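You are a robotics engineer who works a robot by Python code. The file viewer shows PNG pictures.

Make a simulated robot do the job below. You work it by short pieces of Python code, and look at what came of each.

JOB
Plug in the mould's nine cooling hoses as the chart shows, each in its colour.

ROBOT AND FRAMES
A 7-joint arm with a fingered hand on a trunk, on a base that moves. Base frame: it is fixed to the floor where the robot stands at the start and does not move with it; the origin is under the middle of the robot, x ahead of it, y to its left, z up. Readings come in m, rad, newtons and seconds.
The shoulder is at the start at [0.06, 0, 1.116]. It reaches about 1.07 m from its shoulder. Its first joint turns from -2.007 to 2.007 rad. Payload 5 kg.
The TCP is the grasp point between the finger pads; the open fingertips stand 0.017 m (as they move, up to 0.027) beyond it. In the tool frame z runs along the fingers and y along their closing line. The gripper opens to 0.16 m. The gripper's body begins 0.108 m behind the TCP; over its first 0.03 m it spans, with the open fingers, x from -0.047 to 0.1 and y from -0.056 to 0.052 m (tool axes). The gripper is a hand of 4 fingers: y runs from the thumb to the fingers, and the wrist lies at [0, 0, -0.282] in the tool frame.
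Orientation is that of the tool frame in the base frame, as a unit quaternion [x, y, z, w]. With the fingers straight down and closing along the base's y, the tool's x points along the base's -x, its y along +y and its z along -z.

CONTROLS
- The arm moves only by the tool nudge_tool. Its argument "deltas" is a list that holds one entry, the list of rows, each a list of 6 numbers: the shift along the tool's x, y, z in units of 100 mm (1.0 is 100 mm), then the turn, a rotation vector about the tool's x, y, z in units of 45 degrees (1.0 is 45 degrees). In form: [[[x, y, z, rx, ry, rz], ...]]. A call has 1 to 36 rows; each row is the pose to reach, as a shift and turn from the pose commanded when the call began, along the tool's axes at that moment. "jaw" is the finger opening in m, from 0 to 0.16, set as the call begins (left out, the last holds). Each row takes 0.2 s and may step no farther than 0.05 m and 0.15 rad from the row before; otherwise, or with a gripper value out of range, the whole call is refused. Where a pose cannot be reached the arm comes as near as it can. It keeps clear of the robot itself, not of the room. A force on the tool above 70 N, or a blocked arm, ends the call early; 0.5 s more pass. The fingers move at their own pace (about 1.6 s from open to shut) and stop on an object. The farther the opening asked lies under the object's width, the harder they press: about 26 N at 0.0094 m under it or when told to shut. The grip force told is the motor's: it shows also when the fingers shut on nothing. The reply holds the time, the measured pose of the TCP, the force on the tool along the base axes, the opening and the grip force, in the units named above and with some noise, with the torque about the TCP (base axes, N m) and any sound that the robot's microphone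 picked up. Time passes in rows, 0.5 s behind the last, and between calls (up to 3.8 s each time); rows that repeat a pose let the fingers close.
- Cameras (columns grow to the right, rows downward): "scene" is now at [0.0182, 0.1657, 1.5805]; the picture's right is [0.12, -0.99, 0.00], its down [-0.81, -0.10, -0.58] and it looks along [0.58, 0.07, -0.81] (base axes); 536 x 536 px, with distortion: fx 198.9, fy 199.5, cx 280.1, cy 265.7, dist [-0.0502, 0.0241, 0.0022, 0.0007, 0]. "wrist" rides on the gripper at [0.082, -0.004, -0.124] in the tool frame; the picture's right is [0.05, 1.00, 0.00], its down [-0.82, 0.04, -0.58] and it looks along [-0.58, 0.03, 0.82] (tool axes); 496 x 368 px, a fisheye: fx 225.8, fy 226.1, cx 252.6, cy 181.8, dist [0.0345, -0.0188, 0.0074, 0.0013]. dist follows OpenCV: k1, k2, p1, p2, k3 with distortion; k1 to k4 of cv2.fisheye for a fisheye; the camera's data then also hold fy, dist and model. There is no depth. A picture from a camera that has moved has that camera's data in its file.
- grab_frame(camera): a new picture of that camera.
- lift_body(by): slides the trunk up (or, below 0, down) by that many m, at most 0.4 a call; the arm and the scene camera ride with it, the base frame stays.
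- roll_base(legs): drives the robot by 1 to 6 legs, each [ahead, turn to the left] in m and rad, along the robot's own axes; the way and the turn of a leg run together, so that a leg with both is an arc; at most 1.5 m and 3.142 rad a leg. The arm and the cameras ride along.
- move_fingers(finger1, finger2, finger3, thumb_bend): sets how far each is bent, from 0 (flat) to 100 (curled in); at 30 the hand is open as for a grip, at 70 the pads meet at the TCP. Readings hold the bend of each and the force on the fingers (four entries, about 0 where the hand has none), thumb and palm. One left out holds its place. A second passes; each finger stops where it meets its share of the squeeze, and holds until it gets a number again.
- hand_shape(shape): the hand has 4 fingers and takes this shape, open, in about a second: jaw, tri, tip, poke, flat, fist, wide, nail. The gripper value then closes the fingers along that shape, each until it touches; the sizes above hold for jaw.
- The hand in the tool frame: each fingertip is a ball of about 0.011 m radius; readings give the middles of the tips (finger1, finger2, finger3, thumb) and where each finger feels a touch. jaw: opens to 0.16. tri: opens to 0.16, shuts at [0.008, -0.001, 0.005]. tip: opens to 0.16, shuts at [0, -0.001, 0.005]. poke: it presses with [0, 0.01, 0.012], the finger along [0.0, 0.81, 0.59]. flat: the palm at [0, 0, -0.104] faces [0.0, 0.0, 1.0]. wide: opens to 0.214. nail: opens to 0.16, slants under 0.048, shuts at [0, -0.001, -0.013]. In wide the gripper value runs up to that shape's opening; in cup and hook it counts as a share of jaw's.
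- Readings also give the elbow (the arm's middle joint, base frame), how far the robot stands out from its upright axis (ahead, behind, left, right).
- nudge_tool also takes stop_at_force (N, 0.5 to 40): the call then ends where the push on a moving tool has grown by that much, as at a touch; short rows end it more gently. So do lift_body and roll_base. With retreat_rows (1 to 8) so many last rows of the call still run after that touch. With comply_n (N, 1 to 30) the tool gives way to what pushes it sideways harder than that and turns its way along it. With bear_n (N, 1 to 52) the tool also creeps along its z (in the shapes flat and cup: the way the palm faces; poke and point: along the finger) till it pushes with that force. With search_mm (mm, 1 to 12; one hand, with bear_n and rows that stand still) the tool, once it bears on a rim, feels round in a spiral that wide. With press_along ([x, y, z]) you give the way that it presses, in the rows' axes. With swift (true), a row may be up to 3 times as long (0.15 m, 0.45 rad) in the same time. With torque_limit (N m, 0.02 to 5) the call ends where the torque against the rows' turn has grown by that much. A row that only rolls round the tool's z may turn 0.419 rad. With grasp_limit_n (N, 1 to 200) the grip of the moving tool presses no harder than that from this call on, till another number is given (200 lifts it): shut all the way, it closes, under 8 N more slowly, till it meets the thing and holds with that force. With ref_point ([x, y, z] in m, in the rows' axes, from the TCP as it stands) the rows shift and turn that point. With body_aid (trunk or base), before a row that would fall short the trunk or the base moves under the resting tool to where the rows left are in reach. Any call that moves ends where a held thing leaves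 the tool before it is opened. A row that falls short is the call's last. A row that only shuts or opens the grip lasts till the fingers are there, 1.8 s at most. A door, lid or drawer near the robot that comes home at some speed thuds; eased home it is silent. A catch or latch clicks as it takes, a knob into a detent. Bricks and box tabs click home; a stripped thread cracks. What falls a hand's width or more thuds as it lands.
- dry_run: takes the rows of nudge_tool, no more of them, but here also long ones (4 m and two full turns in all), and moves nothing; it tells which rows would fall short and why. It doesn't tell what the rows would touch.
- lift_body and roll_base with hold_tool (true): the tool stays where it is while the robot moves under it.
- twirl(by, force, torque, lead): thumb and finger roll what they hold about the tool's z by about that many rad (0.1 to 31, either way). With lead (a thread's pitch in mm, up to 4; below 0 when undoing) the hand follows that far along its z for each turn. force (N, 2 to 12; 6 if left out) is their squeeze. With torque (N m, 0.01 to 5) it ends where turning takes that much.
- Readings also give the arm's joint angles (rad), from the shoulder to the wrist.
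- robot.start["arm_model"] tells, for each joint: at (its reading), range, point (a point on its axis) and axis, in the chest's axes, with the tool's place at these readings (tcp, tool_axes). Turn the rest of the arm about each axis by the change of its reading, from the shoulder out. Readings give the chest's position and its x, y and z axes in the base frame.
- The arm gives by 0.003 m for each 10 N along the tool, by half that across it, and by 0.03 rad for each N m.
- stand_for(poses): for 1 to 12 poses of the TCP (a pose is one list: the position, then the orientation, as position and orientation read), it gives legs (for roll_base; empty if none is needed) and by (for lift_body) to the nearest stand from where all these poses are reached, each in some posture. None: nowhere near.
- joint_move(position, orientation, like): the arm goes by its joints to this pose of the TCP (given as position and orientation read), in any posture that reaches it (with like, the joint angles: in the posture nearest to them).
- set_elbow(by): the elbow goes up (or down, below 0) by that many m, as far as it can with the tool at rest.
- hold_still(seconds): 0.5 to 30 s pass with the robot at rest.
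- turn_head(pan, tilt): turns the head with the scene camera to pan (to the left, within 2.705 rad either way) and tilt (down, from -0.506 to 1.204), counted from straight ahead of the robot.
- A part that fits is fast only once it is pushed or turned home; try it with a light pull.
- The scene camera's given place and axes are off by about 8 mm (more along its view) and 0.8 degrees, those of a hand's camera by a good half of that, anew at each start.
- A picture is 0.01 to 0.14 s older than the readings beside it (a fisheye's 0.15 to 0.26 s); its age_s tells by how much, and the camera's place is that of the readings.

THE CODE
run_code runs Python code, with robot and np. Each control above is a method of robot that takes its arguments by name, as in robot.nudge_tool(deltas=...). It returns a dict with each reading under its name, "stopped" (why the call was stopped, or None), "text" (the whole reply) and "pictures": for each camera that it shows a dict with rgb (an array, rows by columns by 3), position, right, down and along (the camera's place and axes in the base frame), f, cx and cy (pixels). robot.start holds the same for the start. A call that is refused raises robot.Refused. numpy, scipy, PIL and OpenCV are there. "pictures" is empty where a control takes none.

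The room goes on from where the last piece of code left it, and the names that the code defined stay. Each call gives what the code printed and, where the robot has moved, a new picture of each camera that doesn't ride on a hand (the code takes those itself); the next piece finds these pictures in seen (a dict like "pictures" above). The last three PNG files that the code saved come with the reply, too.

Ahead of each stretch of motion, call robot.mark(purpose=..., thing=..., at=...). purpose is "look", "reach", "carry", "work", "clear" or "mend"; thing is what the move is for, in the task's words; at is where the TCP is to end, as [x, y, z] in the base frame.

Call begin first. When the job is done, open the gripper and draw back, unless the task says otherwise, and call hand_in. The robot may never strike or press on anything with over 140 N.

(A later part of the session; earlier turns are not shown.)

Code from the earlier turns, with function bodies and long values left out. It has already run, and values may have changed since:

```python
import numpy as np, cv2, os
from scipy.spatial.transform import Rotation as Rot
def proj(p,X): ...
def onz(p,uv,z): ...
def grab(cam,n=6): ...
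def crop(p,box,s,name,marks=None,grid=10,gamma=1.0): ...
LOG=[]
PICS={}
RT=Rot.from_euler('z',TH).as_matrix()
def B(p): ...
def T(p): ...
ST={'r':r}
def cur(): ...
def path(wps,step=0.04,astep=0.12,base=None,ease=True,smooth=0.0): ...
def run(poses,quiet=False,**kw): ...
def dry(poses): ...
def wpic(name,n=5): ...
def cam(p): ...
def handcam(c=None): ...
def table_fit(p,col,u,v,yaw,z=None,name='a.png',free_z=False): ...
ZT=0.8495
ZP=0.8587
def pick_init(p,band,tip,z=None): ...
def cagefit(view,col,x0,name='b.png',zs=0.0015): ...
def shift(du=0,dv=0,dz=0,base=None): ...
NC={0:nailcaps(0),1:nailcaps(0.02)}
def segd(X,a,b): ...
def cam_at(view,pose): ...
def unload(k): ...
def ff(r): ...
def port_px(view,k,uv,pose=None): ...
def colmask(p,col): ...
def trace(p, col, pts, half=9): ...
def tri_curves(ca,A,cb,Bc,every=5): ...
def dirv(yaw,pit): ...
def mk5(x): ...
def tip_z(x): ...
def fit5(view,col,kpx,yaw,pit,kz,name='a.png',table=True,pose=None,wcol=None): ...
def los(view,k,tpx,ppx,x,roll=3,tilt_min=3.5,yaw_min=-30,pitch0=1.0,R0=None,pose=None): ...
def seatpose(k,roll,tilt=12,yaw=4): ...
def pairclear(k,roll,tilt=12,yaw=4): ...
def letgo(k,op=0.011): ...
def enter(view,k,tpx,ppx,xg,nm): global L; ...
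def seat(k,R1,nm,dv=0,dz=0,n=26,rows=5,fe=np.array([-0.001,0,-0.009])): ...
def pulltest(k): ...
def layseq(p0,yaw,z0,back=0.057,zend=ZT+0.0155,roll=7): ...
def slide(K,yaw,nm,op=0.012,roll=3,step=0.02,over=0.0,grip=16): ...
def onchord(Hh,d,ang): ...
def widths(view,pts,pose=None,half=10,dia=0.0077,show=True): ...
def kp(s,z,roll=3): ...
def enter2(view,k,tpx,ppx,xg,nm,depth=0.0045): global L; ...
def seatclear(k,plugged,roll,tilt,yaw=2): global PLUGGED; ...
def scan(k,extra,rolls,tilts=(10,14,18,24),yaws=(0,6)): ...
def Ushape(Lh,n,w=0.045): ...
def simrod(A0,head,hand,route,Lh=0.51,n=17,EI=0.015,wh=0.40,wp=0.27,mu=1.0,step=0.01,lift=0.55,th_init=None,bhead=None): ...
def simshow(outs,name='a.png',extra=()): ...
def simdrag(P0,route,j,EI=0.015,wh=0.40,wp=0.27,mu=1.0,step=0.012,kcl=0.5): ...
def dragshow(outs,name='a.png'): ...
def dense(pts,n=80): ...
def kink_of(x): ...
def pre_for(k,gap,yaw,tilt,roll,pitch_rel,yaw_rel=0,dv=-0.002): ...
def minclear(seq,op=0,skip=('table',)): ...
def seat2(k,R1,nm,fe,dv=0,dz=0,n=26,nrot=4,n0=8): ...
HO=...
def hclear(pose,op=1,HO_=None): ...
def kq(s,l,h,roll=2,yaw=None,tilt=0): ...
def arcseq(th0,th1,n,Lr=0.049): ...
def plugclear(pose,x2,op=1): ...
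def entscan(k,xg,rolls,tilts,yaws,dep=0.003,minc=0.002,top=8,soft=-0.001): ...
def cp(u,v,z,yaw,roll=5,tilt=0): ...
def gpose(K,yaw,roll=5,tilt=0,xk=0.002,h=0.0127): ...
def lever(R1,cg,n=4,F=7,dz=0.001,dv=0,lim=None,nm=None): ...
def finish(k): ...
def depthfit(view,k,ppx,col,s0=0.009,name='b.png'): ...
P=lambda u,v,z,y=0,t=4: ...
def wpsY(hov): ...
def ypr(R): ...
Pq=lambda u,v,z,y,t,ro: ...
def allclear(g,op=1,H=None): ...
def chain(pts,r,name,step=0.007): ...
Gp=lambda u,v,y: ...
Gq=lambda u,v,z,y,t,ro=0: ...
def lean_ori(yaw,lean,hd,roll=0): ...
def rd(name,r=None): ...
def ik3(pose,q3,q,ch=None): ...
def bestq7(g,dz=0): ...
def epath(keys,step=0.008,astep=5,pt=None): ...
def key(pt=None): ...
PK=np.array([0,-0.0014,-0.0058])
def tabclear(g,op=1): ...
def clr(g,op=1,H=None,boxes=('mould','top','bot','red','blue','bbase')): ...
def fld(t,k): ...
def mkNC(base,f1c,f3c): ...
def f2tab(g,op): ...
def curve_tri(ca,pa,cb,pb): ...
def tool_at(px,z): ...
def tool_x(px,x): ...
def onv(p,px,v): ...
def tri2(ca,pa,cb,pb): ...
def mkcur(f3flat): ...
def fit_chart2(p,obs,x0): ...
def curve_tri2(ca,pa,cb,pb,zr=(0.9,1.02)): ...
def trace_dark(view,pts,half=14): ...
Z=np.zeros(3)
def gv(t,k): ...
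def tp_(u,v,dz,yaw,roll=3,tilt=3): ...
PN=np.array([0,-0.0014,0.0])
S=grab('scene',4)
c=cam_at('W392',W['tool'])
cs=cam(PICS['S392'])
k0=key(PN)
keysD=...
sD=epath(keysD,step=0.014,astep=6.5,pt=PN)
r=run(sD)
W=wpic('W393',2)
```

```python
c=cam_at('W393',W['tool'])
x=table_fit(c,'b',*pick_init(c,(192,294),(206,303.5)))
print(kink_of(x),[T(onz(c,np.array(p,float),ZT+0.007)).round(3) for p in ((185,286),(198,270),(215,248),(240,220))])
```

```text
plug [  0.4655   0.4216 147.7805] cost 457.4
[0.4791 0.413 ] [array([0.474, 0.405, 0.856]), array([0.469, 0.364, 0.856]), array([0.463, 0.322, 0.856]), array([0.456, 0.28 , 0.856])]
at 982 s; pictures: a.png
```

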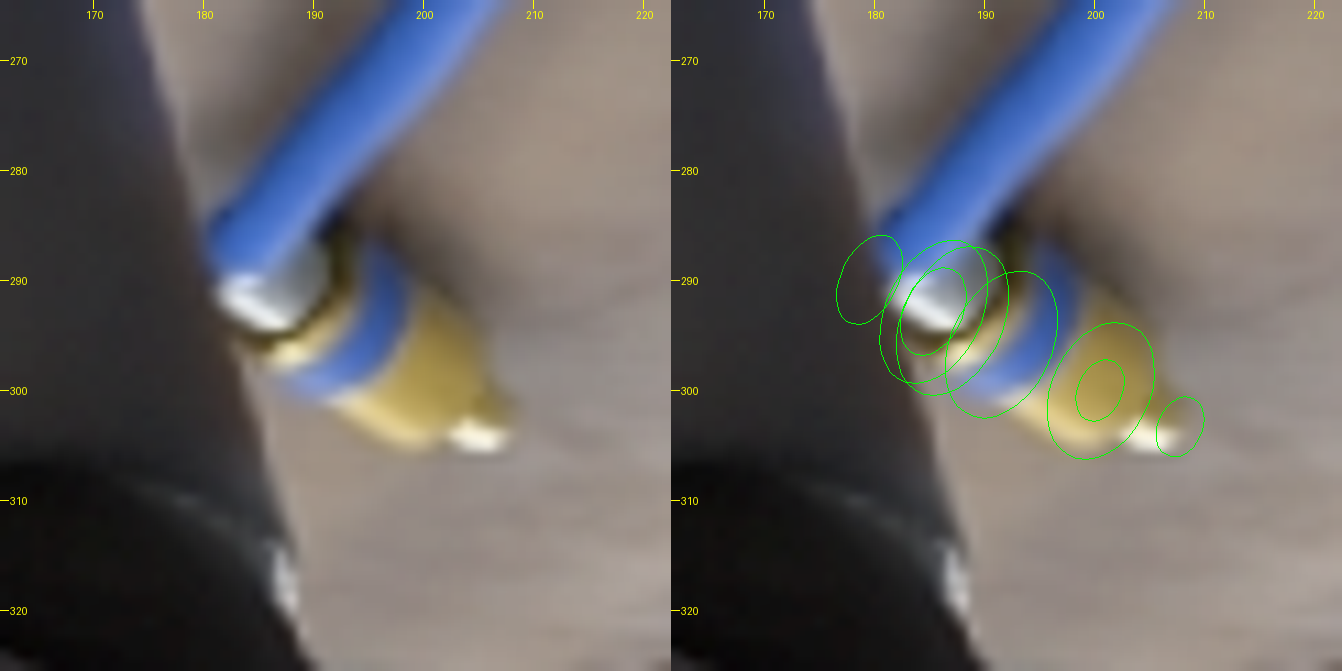

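```python
print(T(onz(c,np.array([184,289.]),ZP)),T(onz(c,np.array([205,302.]),ZP)))
k0=key(PN)
keysD=[k0,[0.460,0.226,ZT+0.008,118,0,7],[0.457,0.225,ZT+0.005,121,0,7]]
sD=epath(keysD,step=0.005,astep=2.5,pt=PN); print(len(sD),dry(sD)['text'][:30])
r=run(sD) ; ff(r); print(r['fingertips'])
W=wpic('W394',2); c=cam_at('W394',W['tool'])
crop(W,(140,200,280,330),6,'a.png',grid=10,gamma=0.7)
```

```text
[0.4745 0.4086 0.8587] [0.441  0.437  0.8587]
6 every row is in reach
fingerti
t 983.1 uvz [0.4549 0.2261 0.8567] F(uvz) [-0.9  0.8  0.9] Tq [-0.03 -0.01 -0.01] gap 0.0 grip 16.5 stop None
   q [-0.44, 0.86, 0.632, 1.934, -0.958, 0.846, -2.772] elbow [0.367 0.013 1.436] chest z 1.208
   >> joints allow a turn about the tool's z of: [6.283, -0.349]
   >> stops so far: 1, the hardest at 97 N
   [-0.9483  0.8371  0.9   ] ['finger forces: [0.0, 0.0, 0.1, 0.1, 0.0, 0.1]'] [] []
[[0.0293, 0.0955, 0.0055], [0.0001, 0.0075, -0.0094], [-0.0301, 0.0944, 0.0036], [-0.0003, -0.014, -0.0117]]
at 984 s; pictures: scene, a.png
```

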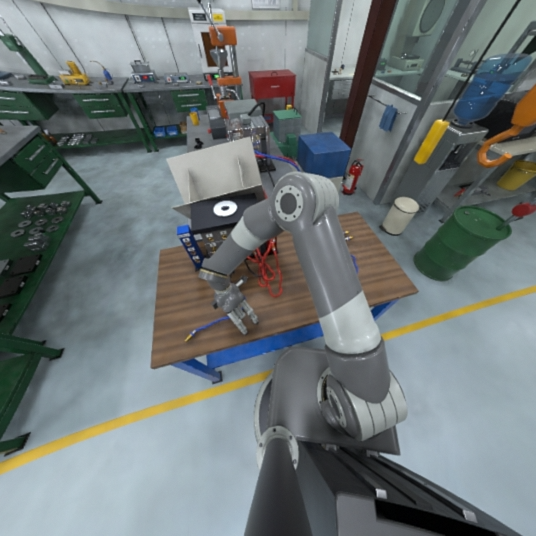

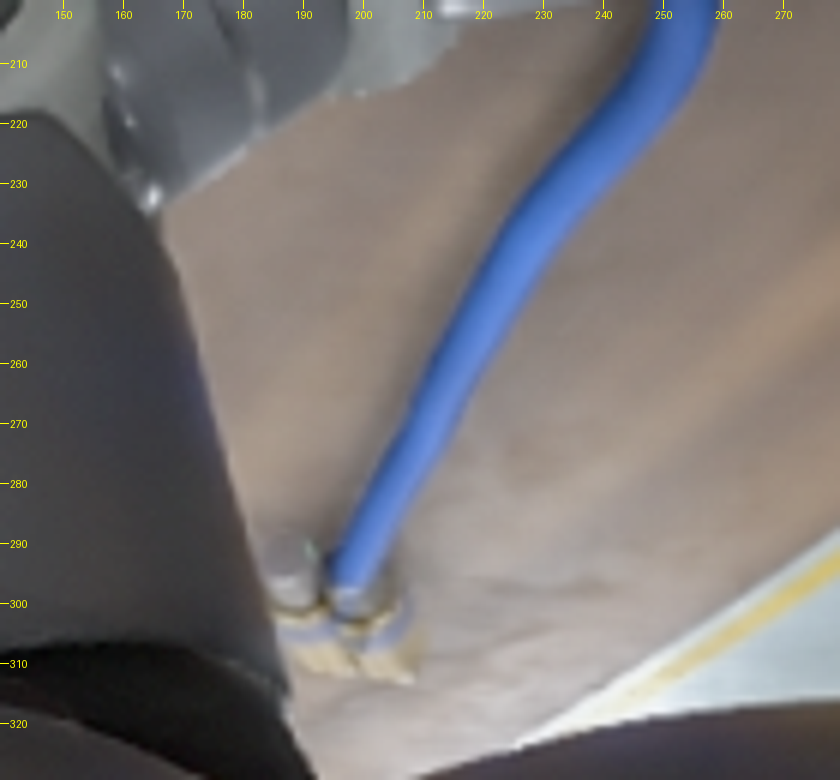

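```python
r=robot.hold_still(seconds=1.0); ST['r']=r; LOG.append(r['text']); ff(r); print(r['wrist_torque'])
W=wpic('W395',1); c=cam_at('W395',W['tool'])
crop(W,(140,200,280,330),6,'a.png',grid=10,gamma=0.7)
S=grab('scene',1); PICS['S395']=S
crop(S,(170,290,250,350),10,'b.png',grid=10,gamma=0.8)
```

```text
[-0.7086 -0.1338  0.6   ] ['finger forces: [0.1, 0.0, 0.1, 0.0, 0.0, 0.0]'] [] []
[-0.05, 0.0, -0.03]
at 985 s; pictures: scene, a.png, b.png
```

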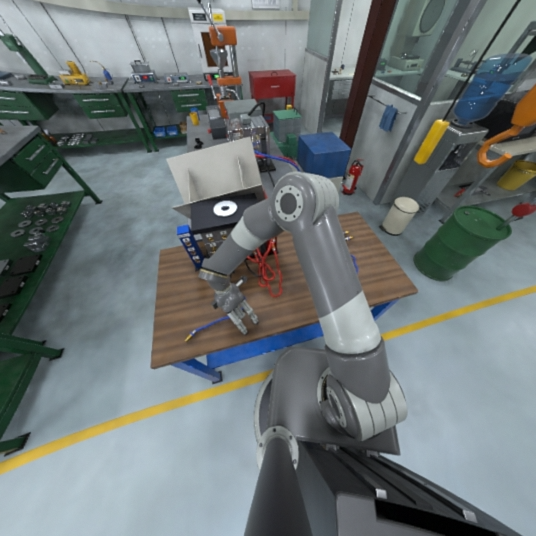

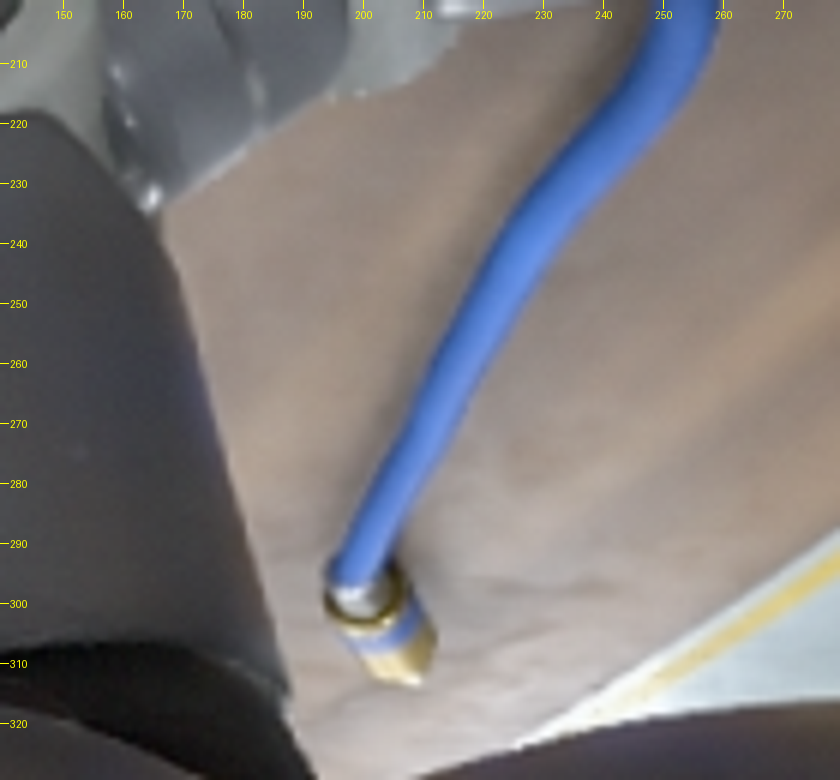

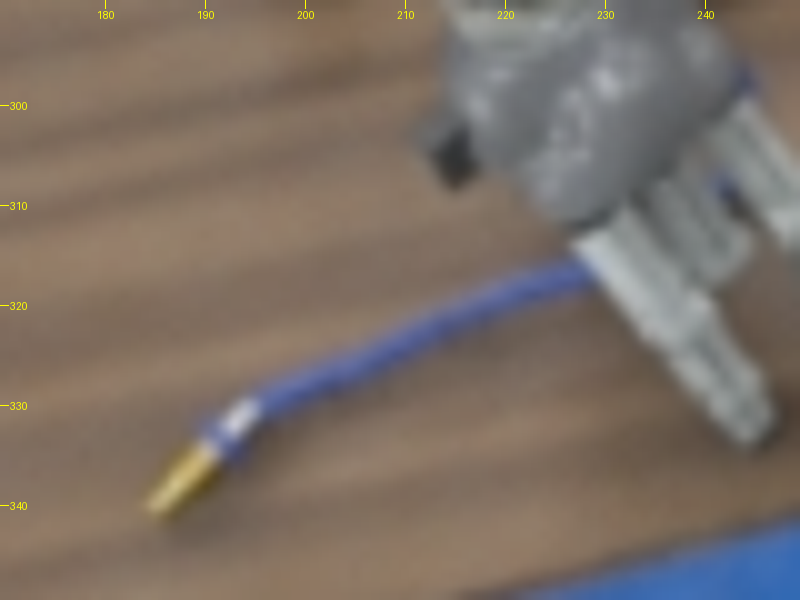

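```python
robot.mark(purpose='clear',thing='blue hose from port 9',at=[float(x) for x in B(np.array([0.45,0.21,0.96]))])
k0=key(PN)
g=tp_(k0[0],k0[1],0.0025,121,roll=6,tilt=0)
r=run([g,g,g],jaw=0.02); ff(r)
k0=key(PN)
seq=epath([k0,[k0[0],k0[1],ZT+0.03,121,0,6],[0.445,0.21,0.95,112,2,5]],step=0.025,pt=PN)
r=run(seq); ff(r)
W=wpic('W396',2); c=cam_at('W396',W['tool'])
crop(W,(0,0,496,368),2,'a.png',grid=20,gamma=0.7)
```

```text
t 985.6 uvz [0.4552 0.2263 0.8549] F(uvz) [ 0.3  0.4 -0.4] Tq [0.02 0.01 0.02] gap 0.0203 grip 0.0 stop None
   q [-0.442, 0.859, 0.628, 1.943, -0.965, 0.826, -2.751] elbow [0.368 0.011 1.436] chest z 1.208
   >> joints allow a turn about the tool's z of: [6.283, -0.349]
   >> stops so far: 1, the hardest at 97 N
   [-0.304   0.5636 -0.2   ] ['finger forces: [0.0, 0.0, 0.0, 0.0, 0.0, 0.0]'] [] []
t 987.3 uvz [0.4424 0.2113 0.9508] F(uvz) [-0.2 -0.   0.3] Tq [ 0.02 -0.02 -0.03] gap 0.0209 grip 0.0 stop None
   q [-0.264, 0.635, 0.782, 2.042, -0.792, 0.908, -2.786] elbow [ 0.309 -0.032  1.503] chest z 1.208
   >> joints allow a turn about the tool's z of: [6.283, -0.349]
   >> stops so far: 1, the hardest at 97 N
   [-0.2232 -0.0139  0.3   ] ['finger forces: [0.1, 0.0, 0.1, 0.1, 0.0, 0.0]'] [] []
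at 987 s; pictures: scene, a.png
```

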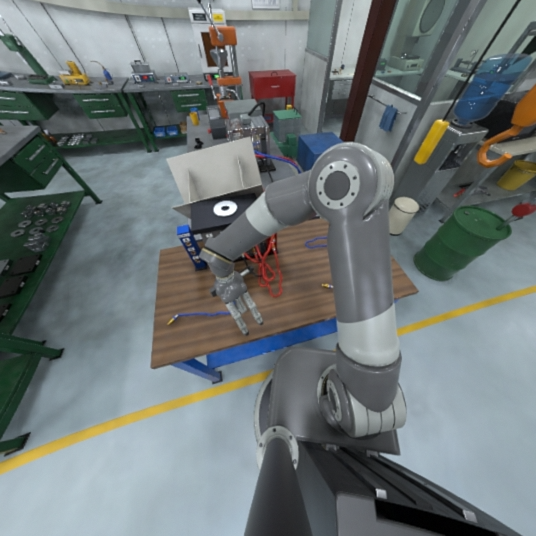

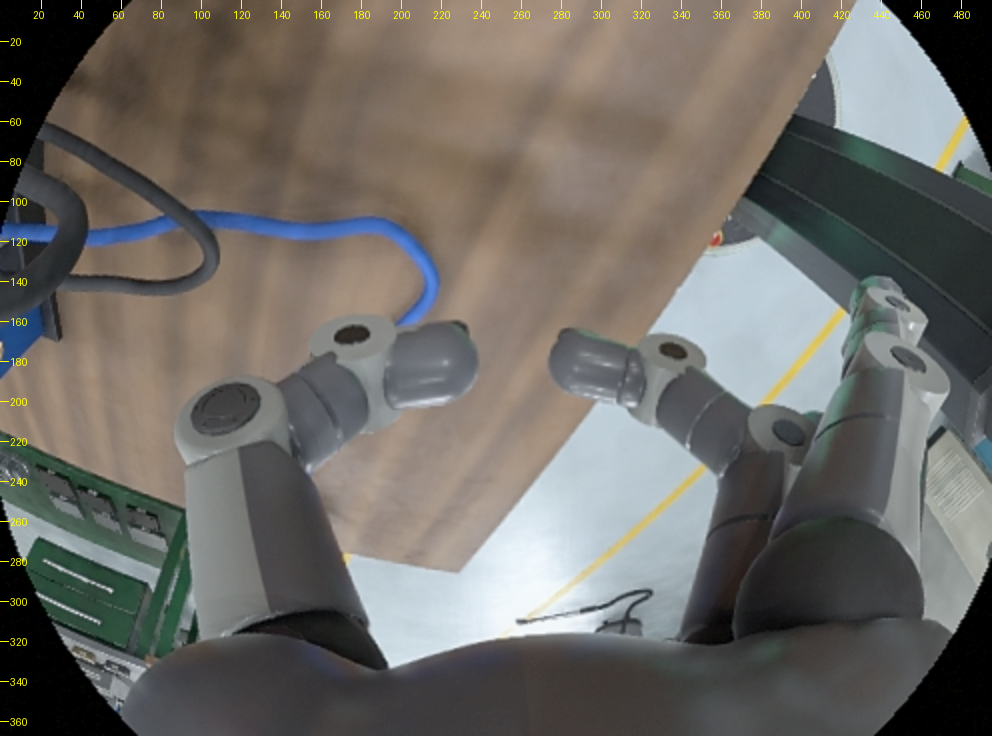

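```python
S=grab('scene',5); PICS['S396']=S; cs=cam(S)
crop(S,(155,285,245,345),10,'a.png',grid=10,gamma=0.8)
crop(PICS['S364'],(290,215,390,315),9,'b.png',grid=10,gamma=0.8)
print([k for k in PICS if k.startswith('S')][-8:])
```

```text
['S338', 'S348', 'S349', 'S364', 'S390', 'S392', 'S395', 'S396']
at 987 s; pictures: a.png, b.png
```

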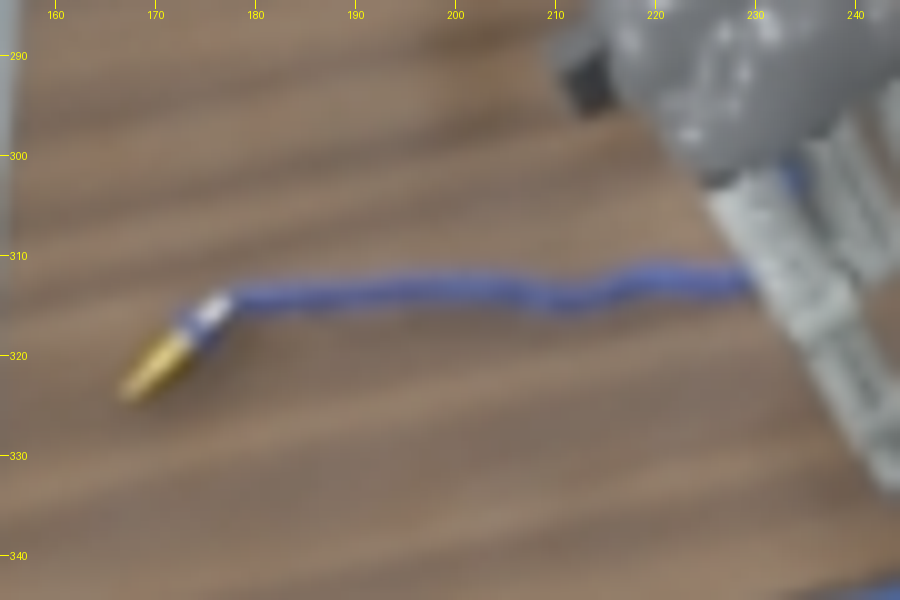

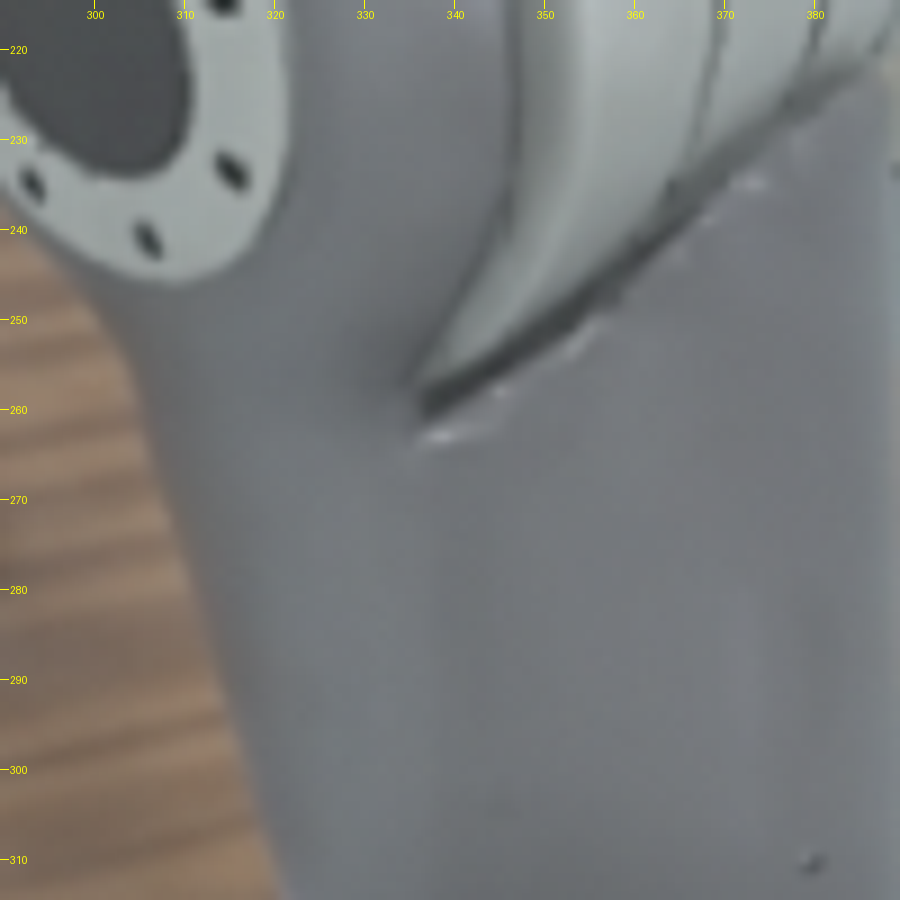

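```python
K9=T(onz(cs,np.array([177.5,314.3]),ZP)); N9=T(onz(cs,np.array([167,324.]),ZP)); print(K9,N9,np.degrees(np.arctan2(*(N9-K9)[1::-1])))
print(PK if len(str(PK))<1500 else list(PK))
import json
for t in LOG:
    tm=gv(t,'time')
    if tm in ('144.6','238.8','261.7','283.7','308.7','340.1','420.0','458.2','486.4','526.5','582.5','607.4','641.5'):
        p=np.array(json.loads(gv(t,'position'))); R=Rot.from_quat(json.loads(gv(t,'orientation'))).as_matrix(); print(tm,T(p).round(4),ypr(R),gv(t,'force'))
for k in ('S390','S392'):
    crop(PICS[k],(295,220,375,305),10,{'S390':'a.png','S392':'b.png'}[k],grid=10,gamma=0.8)
```

```text
Traceback (most recent call last):
  File "code596", line 1, in <module>
    K9=T(onz(cs,np.array([177.5,314.3]),ZP)); N9=T(onz(cs,np.array([167,324.]),ZP)); print(K9,N9,np.degrees(np.arctan2(*(N9-K9)[1::-1])))
         ~~~^^^^^^^^^^^^^^^^^^^^^^^^^^^^^^^
  File "code2", line 35, in onz
    d=ray(p,uv); o=p['position']
  File "code2", line 16, in ray
    n=cv2.undistortPointsIter(uv,K_(p),np.array(p['dist']),None,None,(cv2.TERM_CRITERIA_COUNT,50,1e-9))[:,0]
                                 ~~^^^
TypeError: 'numpy.ndarray' object is not callable
at 987 s; pictures: none, as the robot has not moved
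```

```python
def K_(p): return np.array([[p['f'],0,p['cx']],[0,p['fy'],p['cy']],[0,0,1.]])
K9=T(onz(cs,np.array([177.5,314.3]),ZP)); N9=T(onz(cs,np.array([167,324.]),ZP)); print(K9,N9,np.degrees(np.arctan2(*(N9-K9)[1::-1])))
print(PK if len(str(PK))<1500 else list(PK))
import json
for t in LOG:
    tm=gv(t,'time')
    if tm in ('144.6','238.8','261.7','283.7','308.7','340.1','420.0','458.2','486.4','526.5','582.5','607.4','641.5'):
        p=np.array(json.loads(gv(t,'position'))); R=Rot.from_quat(json.loads(gv(t,'orientation'))).as_matrix(); print(tm,T(p).round(4),ypr(R),gv(t,'force'))
for k in ('S390','S392'):
    crop(PICS[k],(295,220,375,305),10,{'S390':'a.png','S392':'b.png'}[k],grid=10,gamma=0.8)
```

```text
[0.5096 0.4711 0.8587] [0.4778 0.5139 0.8587] 126.63709474442561
[ 0.     -0.0014 -0.0058]
144.6 [0.665  0.1306 0.8495] [12.3  0.8  3.7] [-0.6, 1.7, 5.0]
238.8 [0.6377 0.1971 0.8704] [ 65.1 -13.9   1.3] [1.3, -0.5, -0.6]
261.7 [ 0.5236 -0.312   0.8551] [-99.6   0.5   6.4] [2.9, -0.3, 8.4]
283.7 [ 0.43   -0.0385  0.8489] [69.9  0.   3.5] [-1.3, -0.1, 2.4]
308.7 [ 0.4312 -0.5171  0.8498] [-177.3   -0.2    4.6] [1.3, -1.7, 3.9]
340.1 [0.5735 0.2466 0.8481] [72.3 -0.1  2.8] [0.9, 0.0, 2.7]
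420.0 [0.665  0.2645 0.9609] [0.  6.3 2.7] [-0.2, -0.9, -1.2]
458.2 [ 0.6476 -0.1648  0.8492] [-66.8  10.8   4.9] [0.8, -0.8, 0.7]
486.4 [ 0.618  -0.1724  0.8506] [-59.1  10.    5.3] [1.9, 0.3, 2.2]
526.5 [0.5664 0.4174 0.8496] [20.4 -0.1  6.6] [-1.0, 0.7, 2.7]
582.5 [0.5442 0.3777 0.8514] [103.3   8.3   5.2] [-0.3, -0.6, 0.8]
607.4 [ 0.83   -0.3121  0.8499] [-71.9   7.1   8.5] [-0.1, 0.5, 0.2]
641.5 [0.6883 0.3564 0.907 ] [0.6 5.4 2.9] [-0.2, 0.0, 0.1]
at 987 s; pictures: a.png, b.png
```

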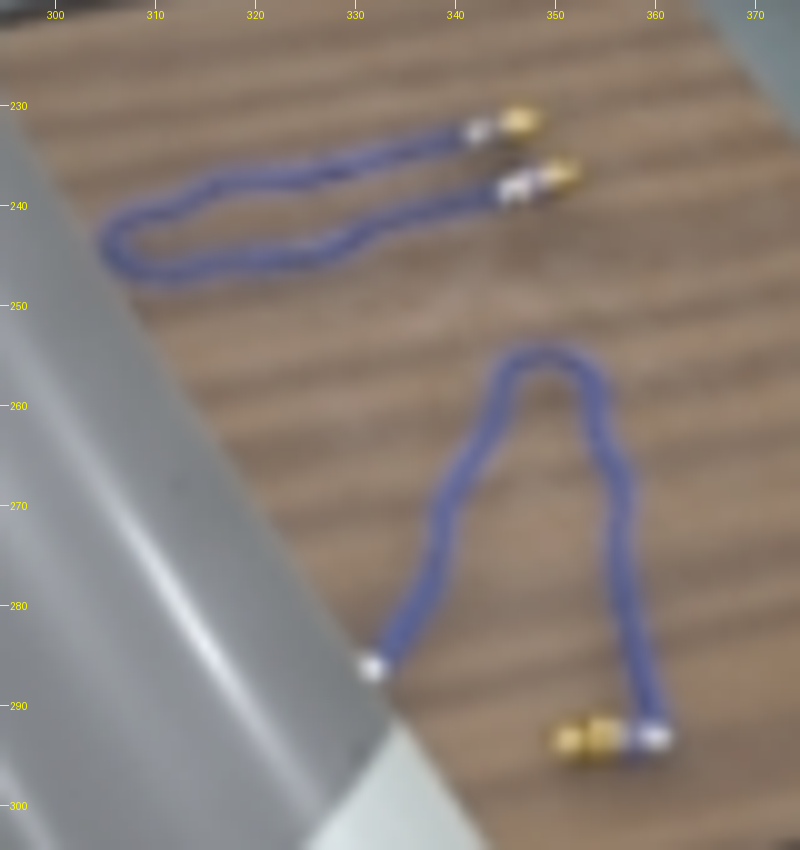

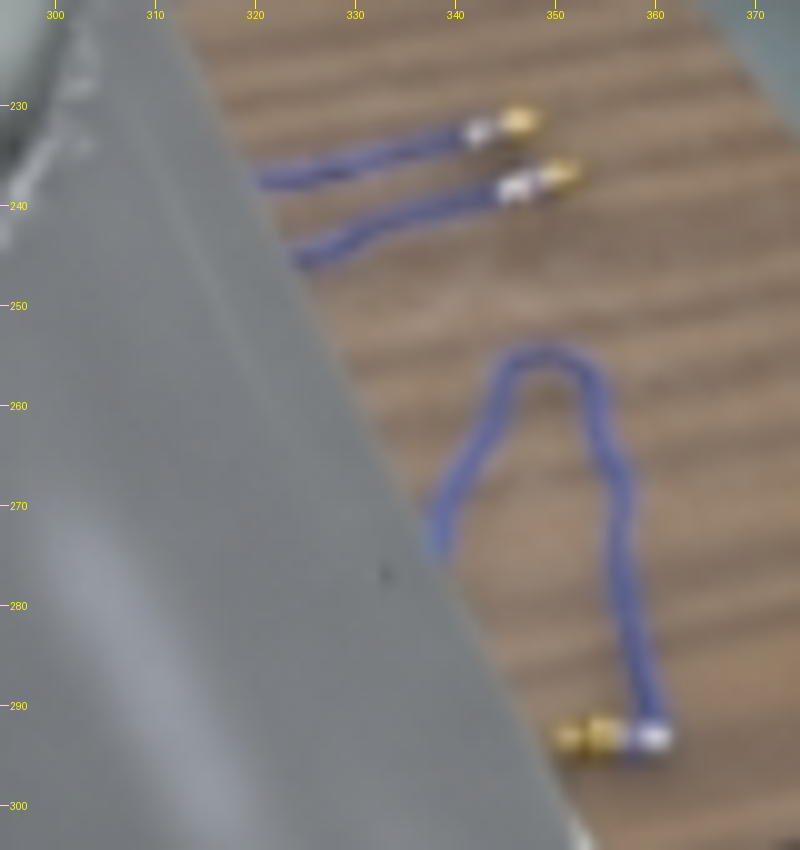

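```python
cs0=cam(PICS['S390']); print([T(onz(cs0,np.array(p,float),ZP)).round(3) for p in ((344.5,238.7),(352.3,236.3),(341,233),(348.5,231))])
gb=gpose(np.array([0.712,-0.43,ZP]),-83,roll=8,tilt=7,xk=0.0025,h=0.0128); tg=T(gb[0]); print(tg)
robot.mark(purpose='reach',thing='plug of a blue hose, for port C',at=[float(x) for x in gb[0]])
ST['cmd']=cur(); k0=key(Z)
keys=[k0,[0.43,0.15,1.04,85,3,5],[0.44,-0.02,1.07,25,5,5],[0.55,-0.27,1.01,-48,6,7],[tg[0]-0.003,tg[1]+0.01,0.93,-83,7,8],[tg[0],tg[1],ZT+0.05,-83,7,8]]
seq=epath(keys,step=0.042,astep=7.5,pt=Z); print(len(seq)); d=dry(seq); print(d['text'][:200])
Hr={k:HO[k] for k in ('4','7','E','F','12')}
print(min(min(v[0] for v in clr(s,1,Hr)[1].values()) for s in seq))
r=run(seq,jaw=0.017); ff(r)
W=wpic('W397',3); c=cam_at('W397',W['tool'])
crop(W,(170,50,370,230),4.5,'a.png',grid=10,gamma=0.7)
```

```text
[array([ 0.709, -0.424,  0.859]), array([ 0.714, -0.476,  0.859]), array([ 0.755, -0.426,  0.859]), array([ 0.758, -0.476,  0.859])]
[ 0.7151 -0.4333  0.8497]
30
every row is in reach
fingertips at the last pose, as now bent (base frame): [[0.916, -0.033, 0.929], [0.843, -0.11, 0.916], [0.945, -0.085, 0.937], [0.805, -0.132, 0.912]]
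0.1198
t 993.8 uvz [ 0.714  -0.4345  0.9007] F(uvz) [-0.3  0.3 -0.5] Tq [0.01 0.04 0.02] gap 0.017 grip 0.1 stop None
   q [0.155, 1.121, 0.005, 0.977, -0.288, 1.005, -0.925] elbow [ 0.365 -0.217  1.341] chest z 1.208
   >> joints allow a turn about the tool's z of: [4.538, -2.269]
   >> stops so far: 1, the hardest at 97 N
   [-0.2901  0.3404 -0.5   ] ['finger forces: [0.0, 0.1, 0.0, 0.0, 0.0, 0.0]'] [] []
at 994 s; pictures: scene, a.png
```

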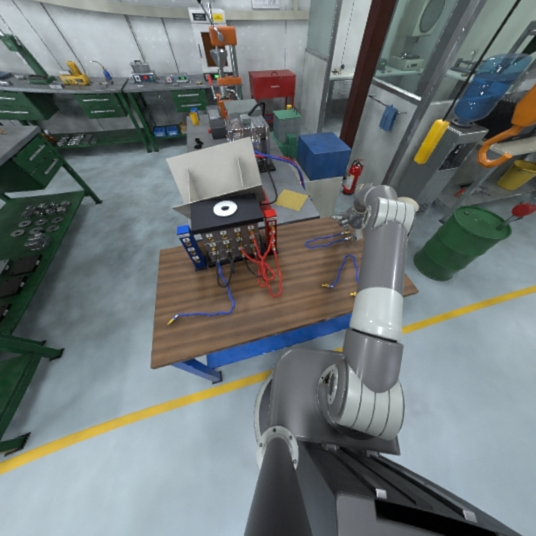

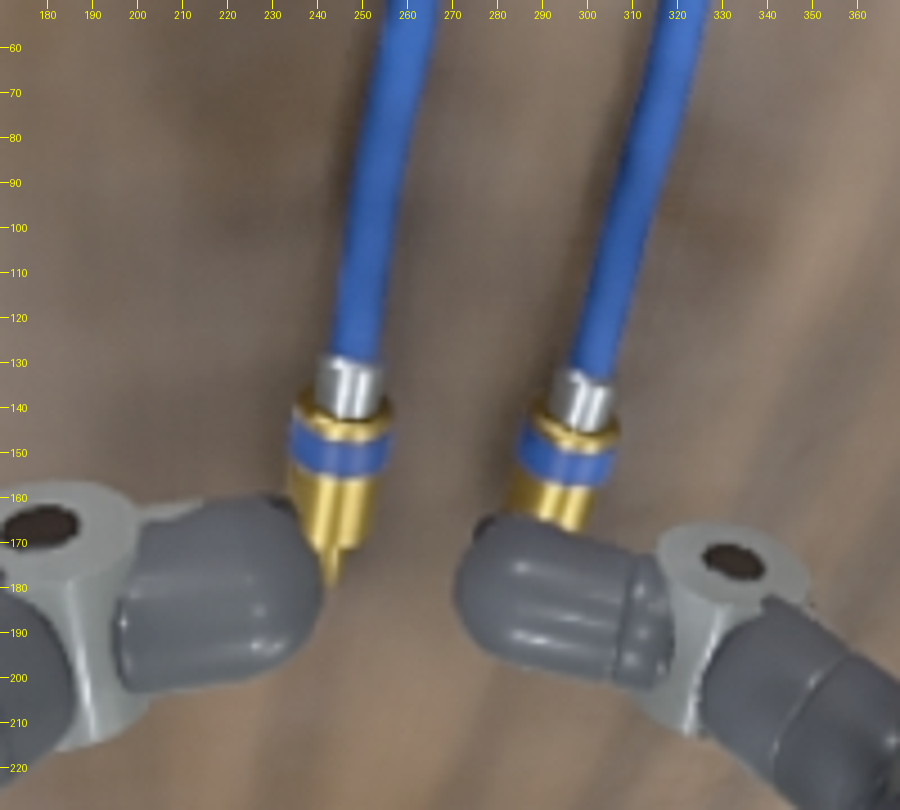

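```python
x1=table_fit(c,'b',*pick_init(c,(245.5,147),(241,177)))
x2=table_fit(c,'b',*pick_init(c,(296,149),(287,178)),name='b.png')
K1=kink_of(x1); K2=kink_of(x2); print(K1,K2)
def twin_clear(g,K2,hd,op=1):
    P1,R1,N1=NC[op]; X=(P1@g[1].T+g[0])@RT; a=np.array([np.cos(np.radians(hd)),np.sin(np.radians(hd)),0]); k=np.r_[K2,ZP]
    d={'fer':segd(X,k+0.004*a,k+0.010*a)-0.0055-R1,'body':segd(X,k+0.019*a,k+0.030*a)-0.0087-R1,'hose':segd(X,k,k-0.05*a-np.array([0,0,0.004]))-0.0037-R1,'table':X[:,2]-R1-ZT}
    return {k_:(round(float(v.min()),4),N1[v.argmin()]) for k_,v in d.items()}
for dy,ro in ((0,5),(7,8),(12,8),(12,10)):
    g=gpose(np.r_[K1,ZP],x1[2]+dy,roll=ro,tilt=7,xk=0.0025,h=0.0128); print(dy,ro,twin_clear(g,K2,x2[2]))
```

```text
plug [  0.7134  -0.4423 -83.838 ] cost 284.9
plug [  0.7552  -0.4404 -77.8481] cost 405.2
[ 0.7117 -0.4263] [ 0.7518 -0.4247]
0 5 {'fer': (-0.0059, 'f20'), 'body': (0.0023, 'f20'), 'hose': (-0.0053, 'f20'), 'table': (-0.0, 'th0')}
7 8 {'fer': (-0.0018, 'f20'), 'body': (0.0073, 'f20'), 'hose': (-0.0031, 'f20'), 'table': (-0.0024, 'th1')}
12 8 {'fer': (0.0003, 'f20'), 'body': (0.0099, 'f20'), 'hose': (-0.0029, 'f20'), 'table': (-0.0024, 'th1')}
12 10 {'fer': (0.0011, 'f20'), 'body': (0.0104, 'f20'), 'hose': (-0.0017, 'f20'), 'table': (-0.004, 'th1')}
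at 994 s; pictures: a.png, b.png
```

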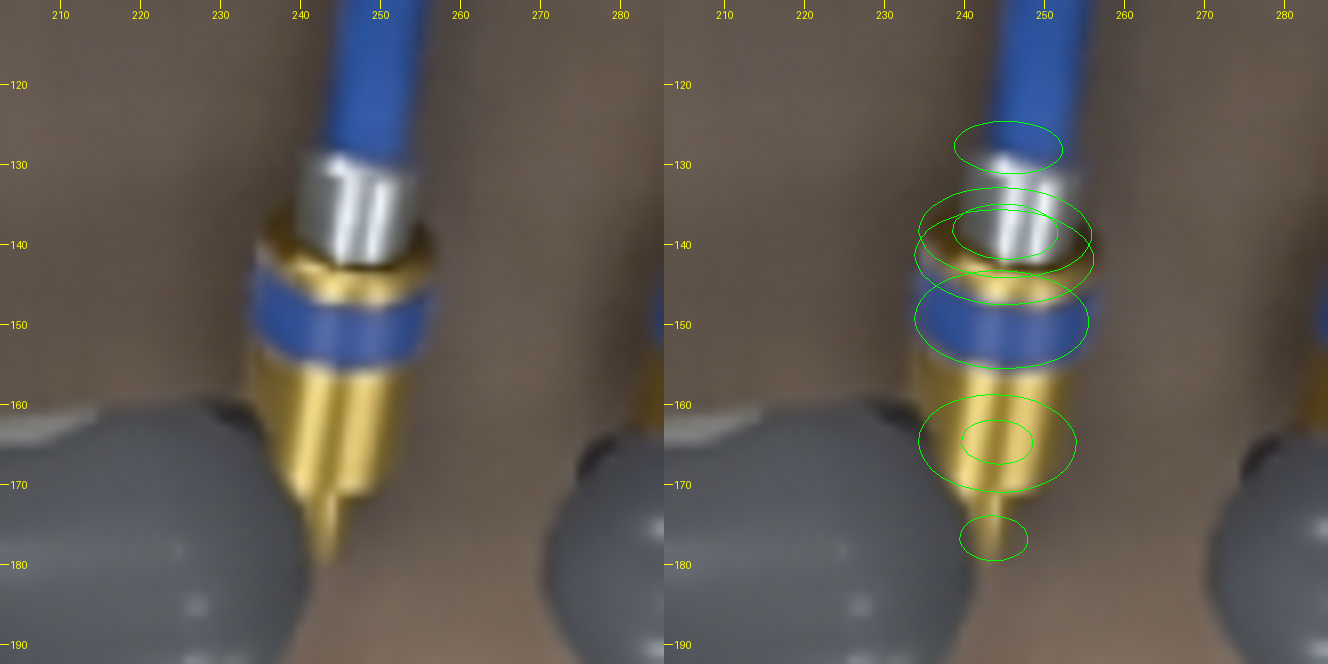

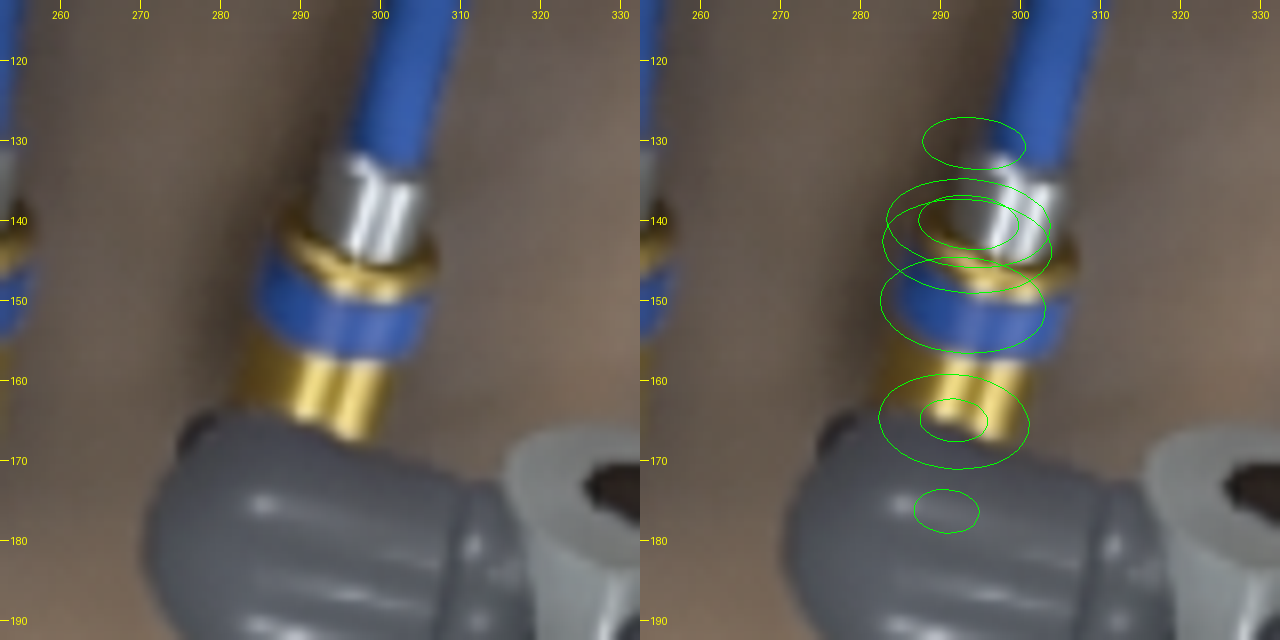

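```python
K1=T(onz(c,np.array([247.6,127.7]),ZP))[:2]; N1=T(onz(c,np.array([243,176.8]),ZP))[:2]; K2=T(onz(c,np.array([300,131.]),ZP))[:2]
hd=np.degrees(np.arctan2(*(N1-K1)[::-1])); print(K1,hd,K2,np.linalg.norm(N1-K1))
gb=gpose(np.r_[K1,ZP],hd+9,roll=8,tilt=7,xk=0.0025,h=0.0128); print(twin_clear(gb,K2,-88))
up=shift(0,0,0.022,base=gb); dn=shift(0,0,-0.0015,base=gb)
r=run(path([up],step=0.02),quiet=True)
r=run(path([dn],step=0.006),stop_at_force=5); ff(r)
W=wpic('W398',2)
crop(W,(200,130,330,240),7,'a.png',grid=10,gamma=0.7,marks=proj(handcam(),np.array([[0.0025,-0.0014,-0.008]])))
```

```text
[ 0.7132 -0.4261] -86.37264833492547 [ 0.7569 -0.4247] 0.05074910800435208
{'fer': (-0.0007, 'f20'), 'body': (0.0077, 'f20'), 'hose': (-0.0019, 'f20'), 'table': (-0.0024, 'th1')}
t 996.3 uvz [ 0.7157 -0.4299  0.8515] F(uvz) [-1.5  0.8  2.8] Tq [0.02 0.09 0.01] gap 0.0175 grip 0.1 stop None
   q [0.171, 1.199, 0.037, 0.956, -0.286, 0.937, -0.991] elbow [ 0.371 -0.228  1.312] chest z 1.2079
   >> touch: [-, -, -, [0.0045, -0.0217, -0.0022]]
   >> joints allow a turn about the tool's z of: [4.538, -2.269]
   >> stops so far: 1, the hardest at 97 N
   [-1.4867  0.8483  2.8   ] ['finger forces: [0.0, 0.0, 0.0, 0.0, 3.7, 0.0]'] ['touch: [-, -, -, [0.0045, -0.0217, -0.0022]]'] []
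at 996 s; pictures: scene, a.png
```

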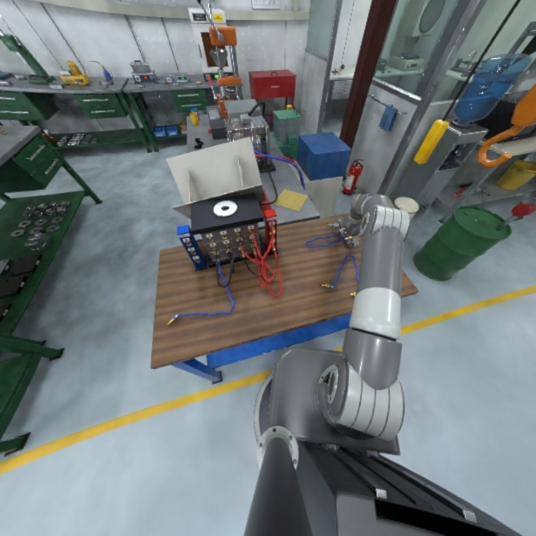

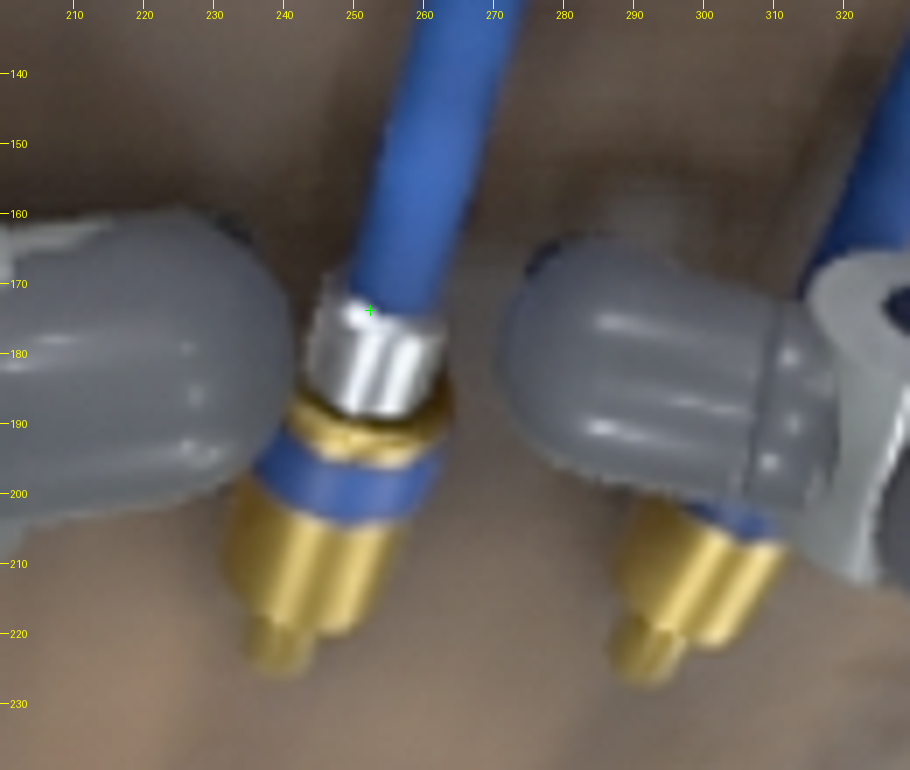

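```python
g=ST['cmd']
r=run([g,g,g],jaw=0,grasp_limit_n=18); ff(r); print(r['finger_gap'],r['grasp_force'])
W=wpic('W399',2)
xg=cagefit('W399','b',[-0.001,-0.007,0.0335,7,-6])
```

```text
t 998.1 uvz [ 0.7151 -0.4311  0.8501] F(uvz) [-0.4 -0.3  2.1] Tq [ 0.03 -0.02 -0.05] gap 0.0055 grip 17.7 stop None
   q [0.171, 1.201, 0.038, 0.956, -0.286, 0.937, -0.991] elbow [ 0.372 -0.228  1.31 ] chest z 1.2078
   >> touch: [[0.0319, 0.1023, 0.0112], [0.0003, 0.0038, -0.0108], -, [-0.0017, -0.0082, -0.0068]]
   >> joints allow a turn about the tool's z of: [4.538, -2.269]
   >> stops so far: 1, the hardest at 97 N
   [-0.4854 -0.1199  1.9   ] ['finger forces: [0.4, 12.3, 0.1, 0.1, 15.4, 0.1]'] ['touch: [[0.0319, 0.1023, 0.0112], [0.0003, 0.0038, -0.0108], -, [-0.0017, -0.0082, -0.0068]]'] []
0.0055 17.7
cage: y -0.0052 z -0.0075 along 0.0371 pitch 7.2 yaw 8.5 cost 262
at 998 s; pictures: scene, b.png
```

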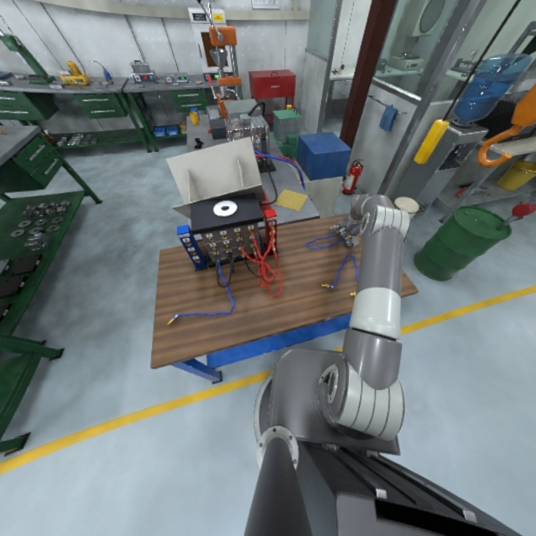

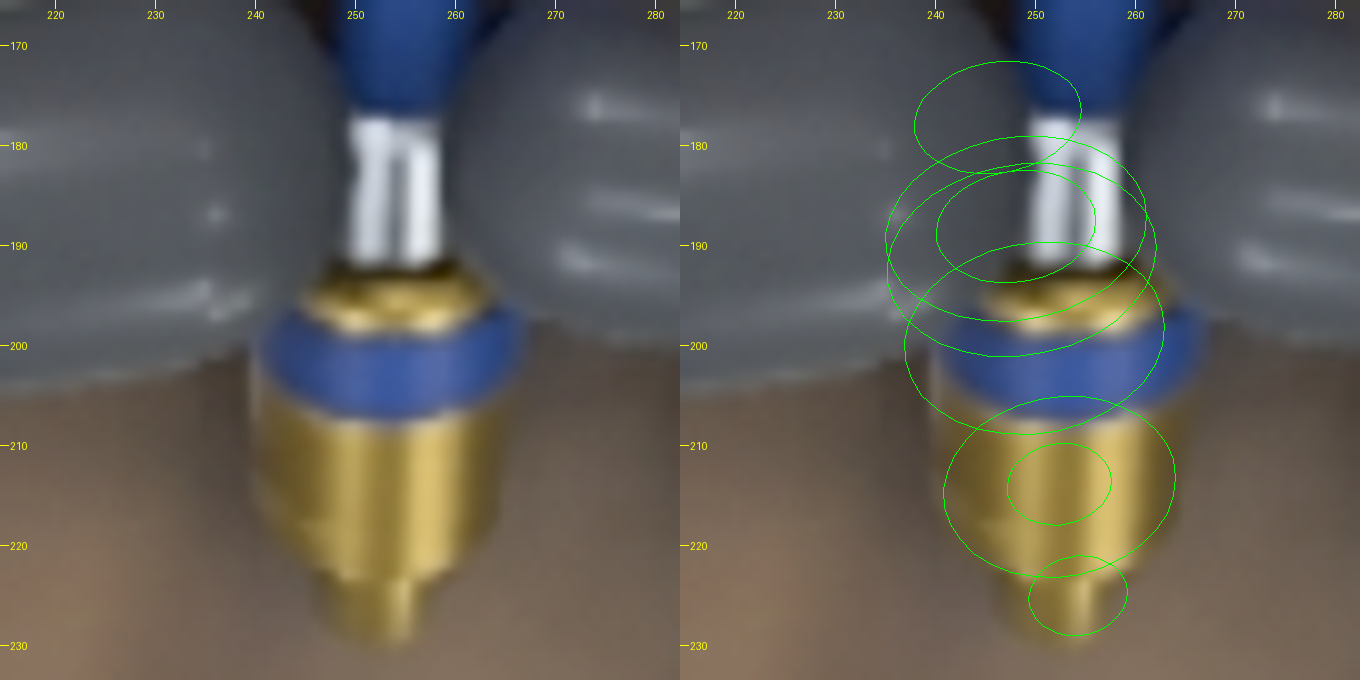

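```python
robot.mark(purpose='carry',thing='blue hose, to port C',at=[float(x) for x in pre_for('C',0.016,2,7,3,7,0)[0]])
k0=key(Z)
keys=[k0,[k0[0],k0[1],0.875,k0[3],7,7],[0.715,-0.425,1.0,-75,7,5],[0.71,-0.41,1.15,-70,8,3],[0.68,-0.38,1.28,-60,10,2]]
seq=epath(keys,step=0.028,pt=Z); print(len(seq)); d=dry(seq); print(d['text'][:200])
r=run(seq,grasp_limit_n=15); ff(r); print(r['finger_gap'])
S=grab('scene',1); PICS['S400']=S
W=wpic('W400',1)
crop(W,(0,0,496,368),2,'a.png',grid=20,gamma=0.7)
```

```text
18
every row is in reach
fingertips at the last pose, as now bent (base frame): [[0.814, 0.016, 1.279], [0.779, -0.075, 1.295], [0.858, -0.023, 1.288], [0.762, -0.096, 1.295]]
t 1002.4 uvz [ 0.6798 -0.3814  1.282 ] F(uvz) [ 0.4  0.6 -0.4] Tq [-0.01  0.02  0.  ] gap 0.0034 grip 15.2 stop None
   q [0.08, 0.723, -0.03, 0.726, -0.627, 1.843, -1.6] elbow [ 0.306 -0.156  1.475] chest z 1.2078
   >> touch: [-, [-0.0025, 0.0045, -0.0088], -, [-0.0019, -0.0069, -0.0096]]
   >> joints allow a turn about the tool's z of: [5.585, -1.396]
   >> stops so far: 1, the hardest at 97 N
   [ 0.3656  0.6053 -0.4   ] ['finger forces: [0.0, 9.3, 0.1, 0.0, 9.7, 0.0]'] ['touch: [-, [-0.0025, 0.0045, -0.0088], -, [-0.0019, -0.0069, -0.0096]]'] []
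0.0034
at 1003 s; pictures: scene, a.png
```

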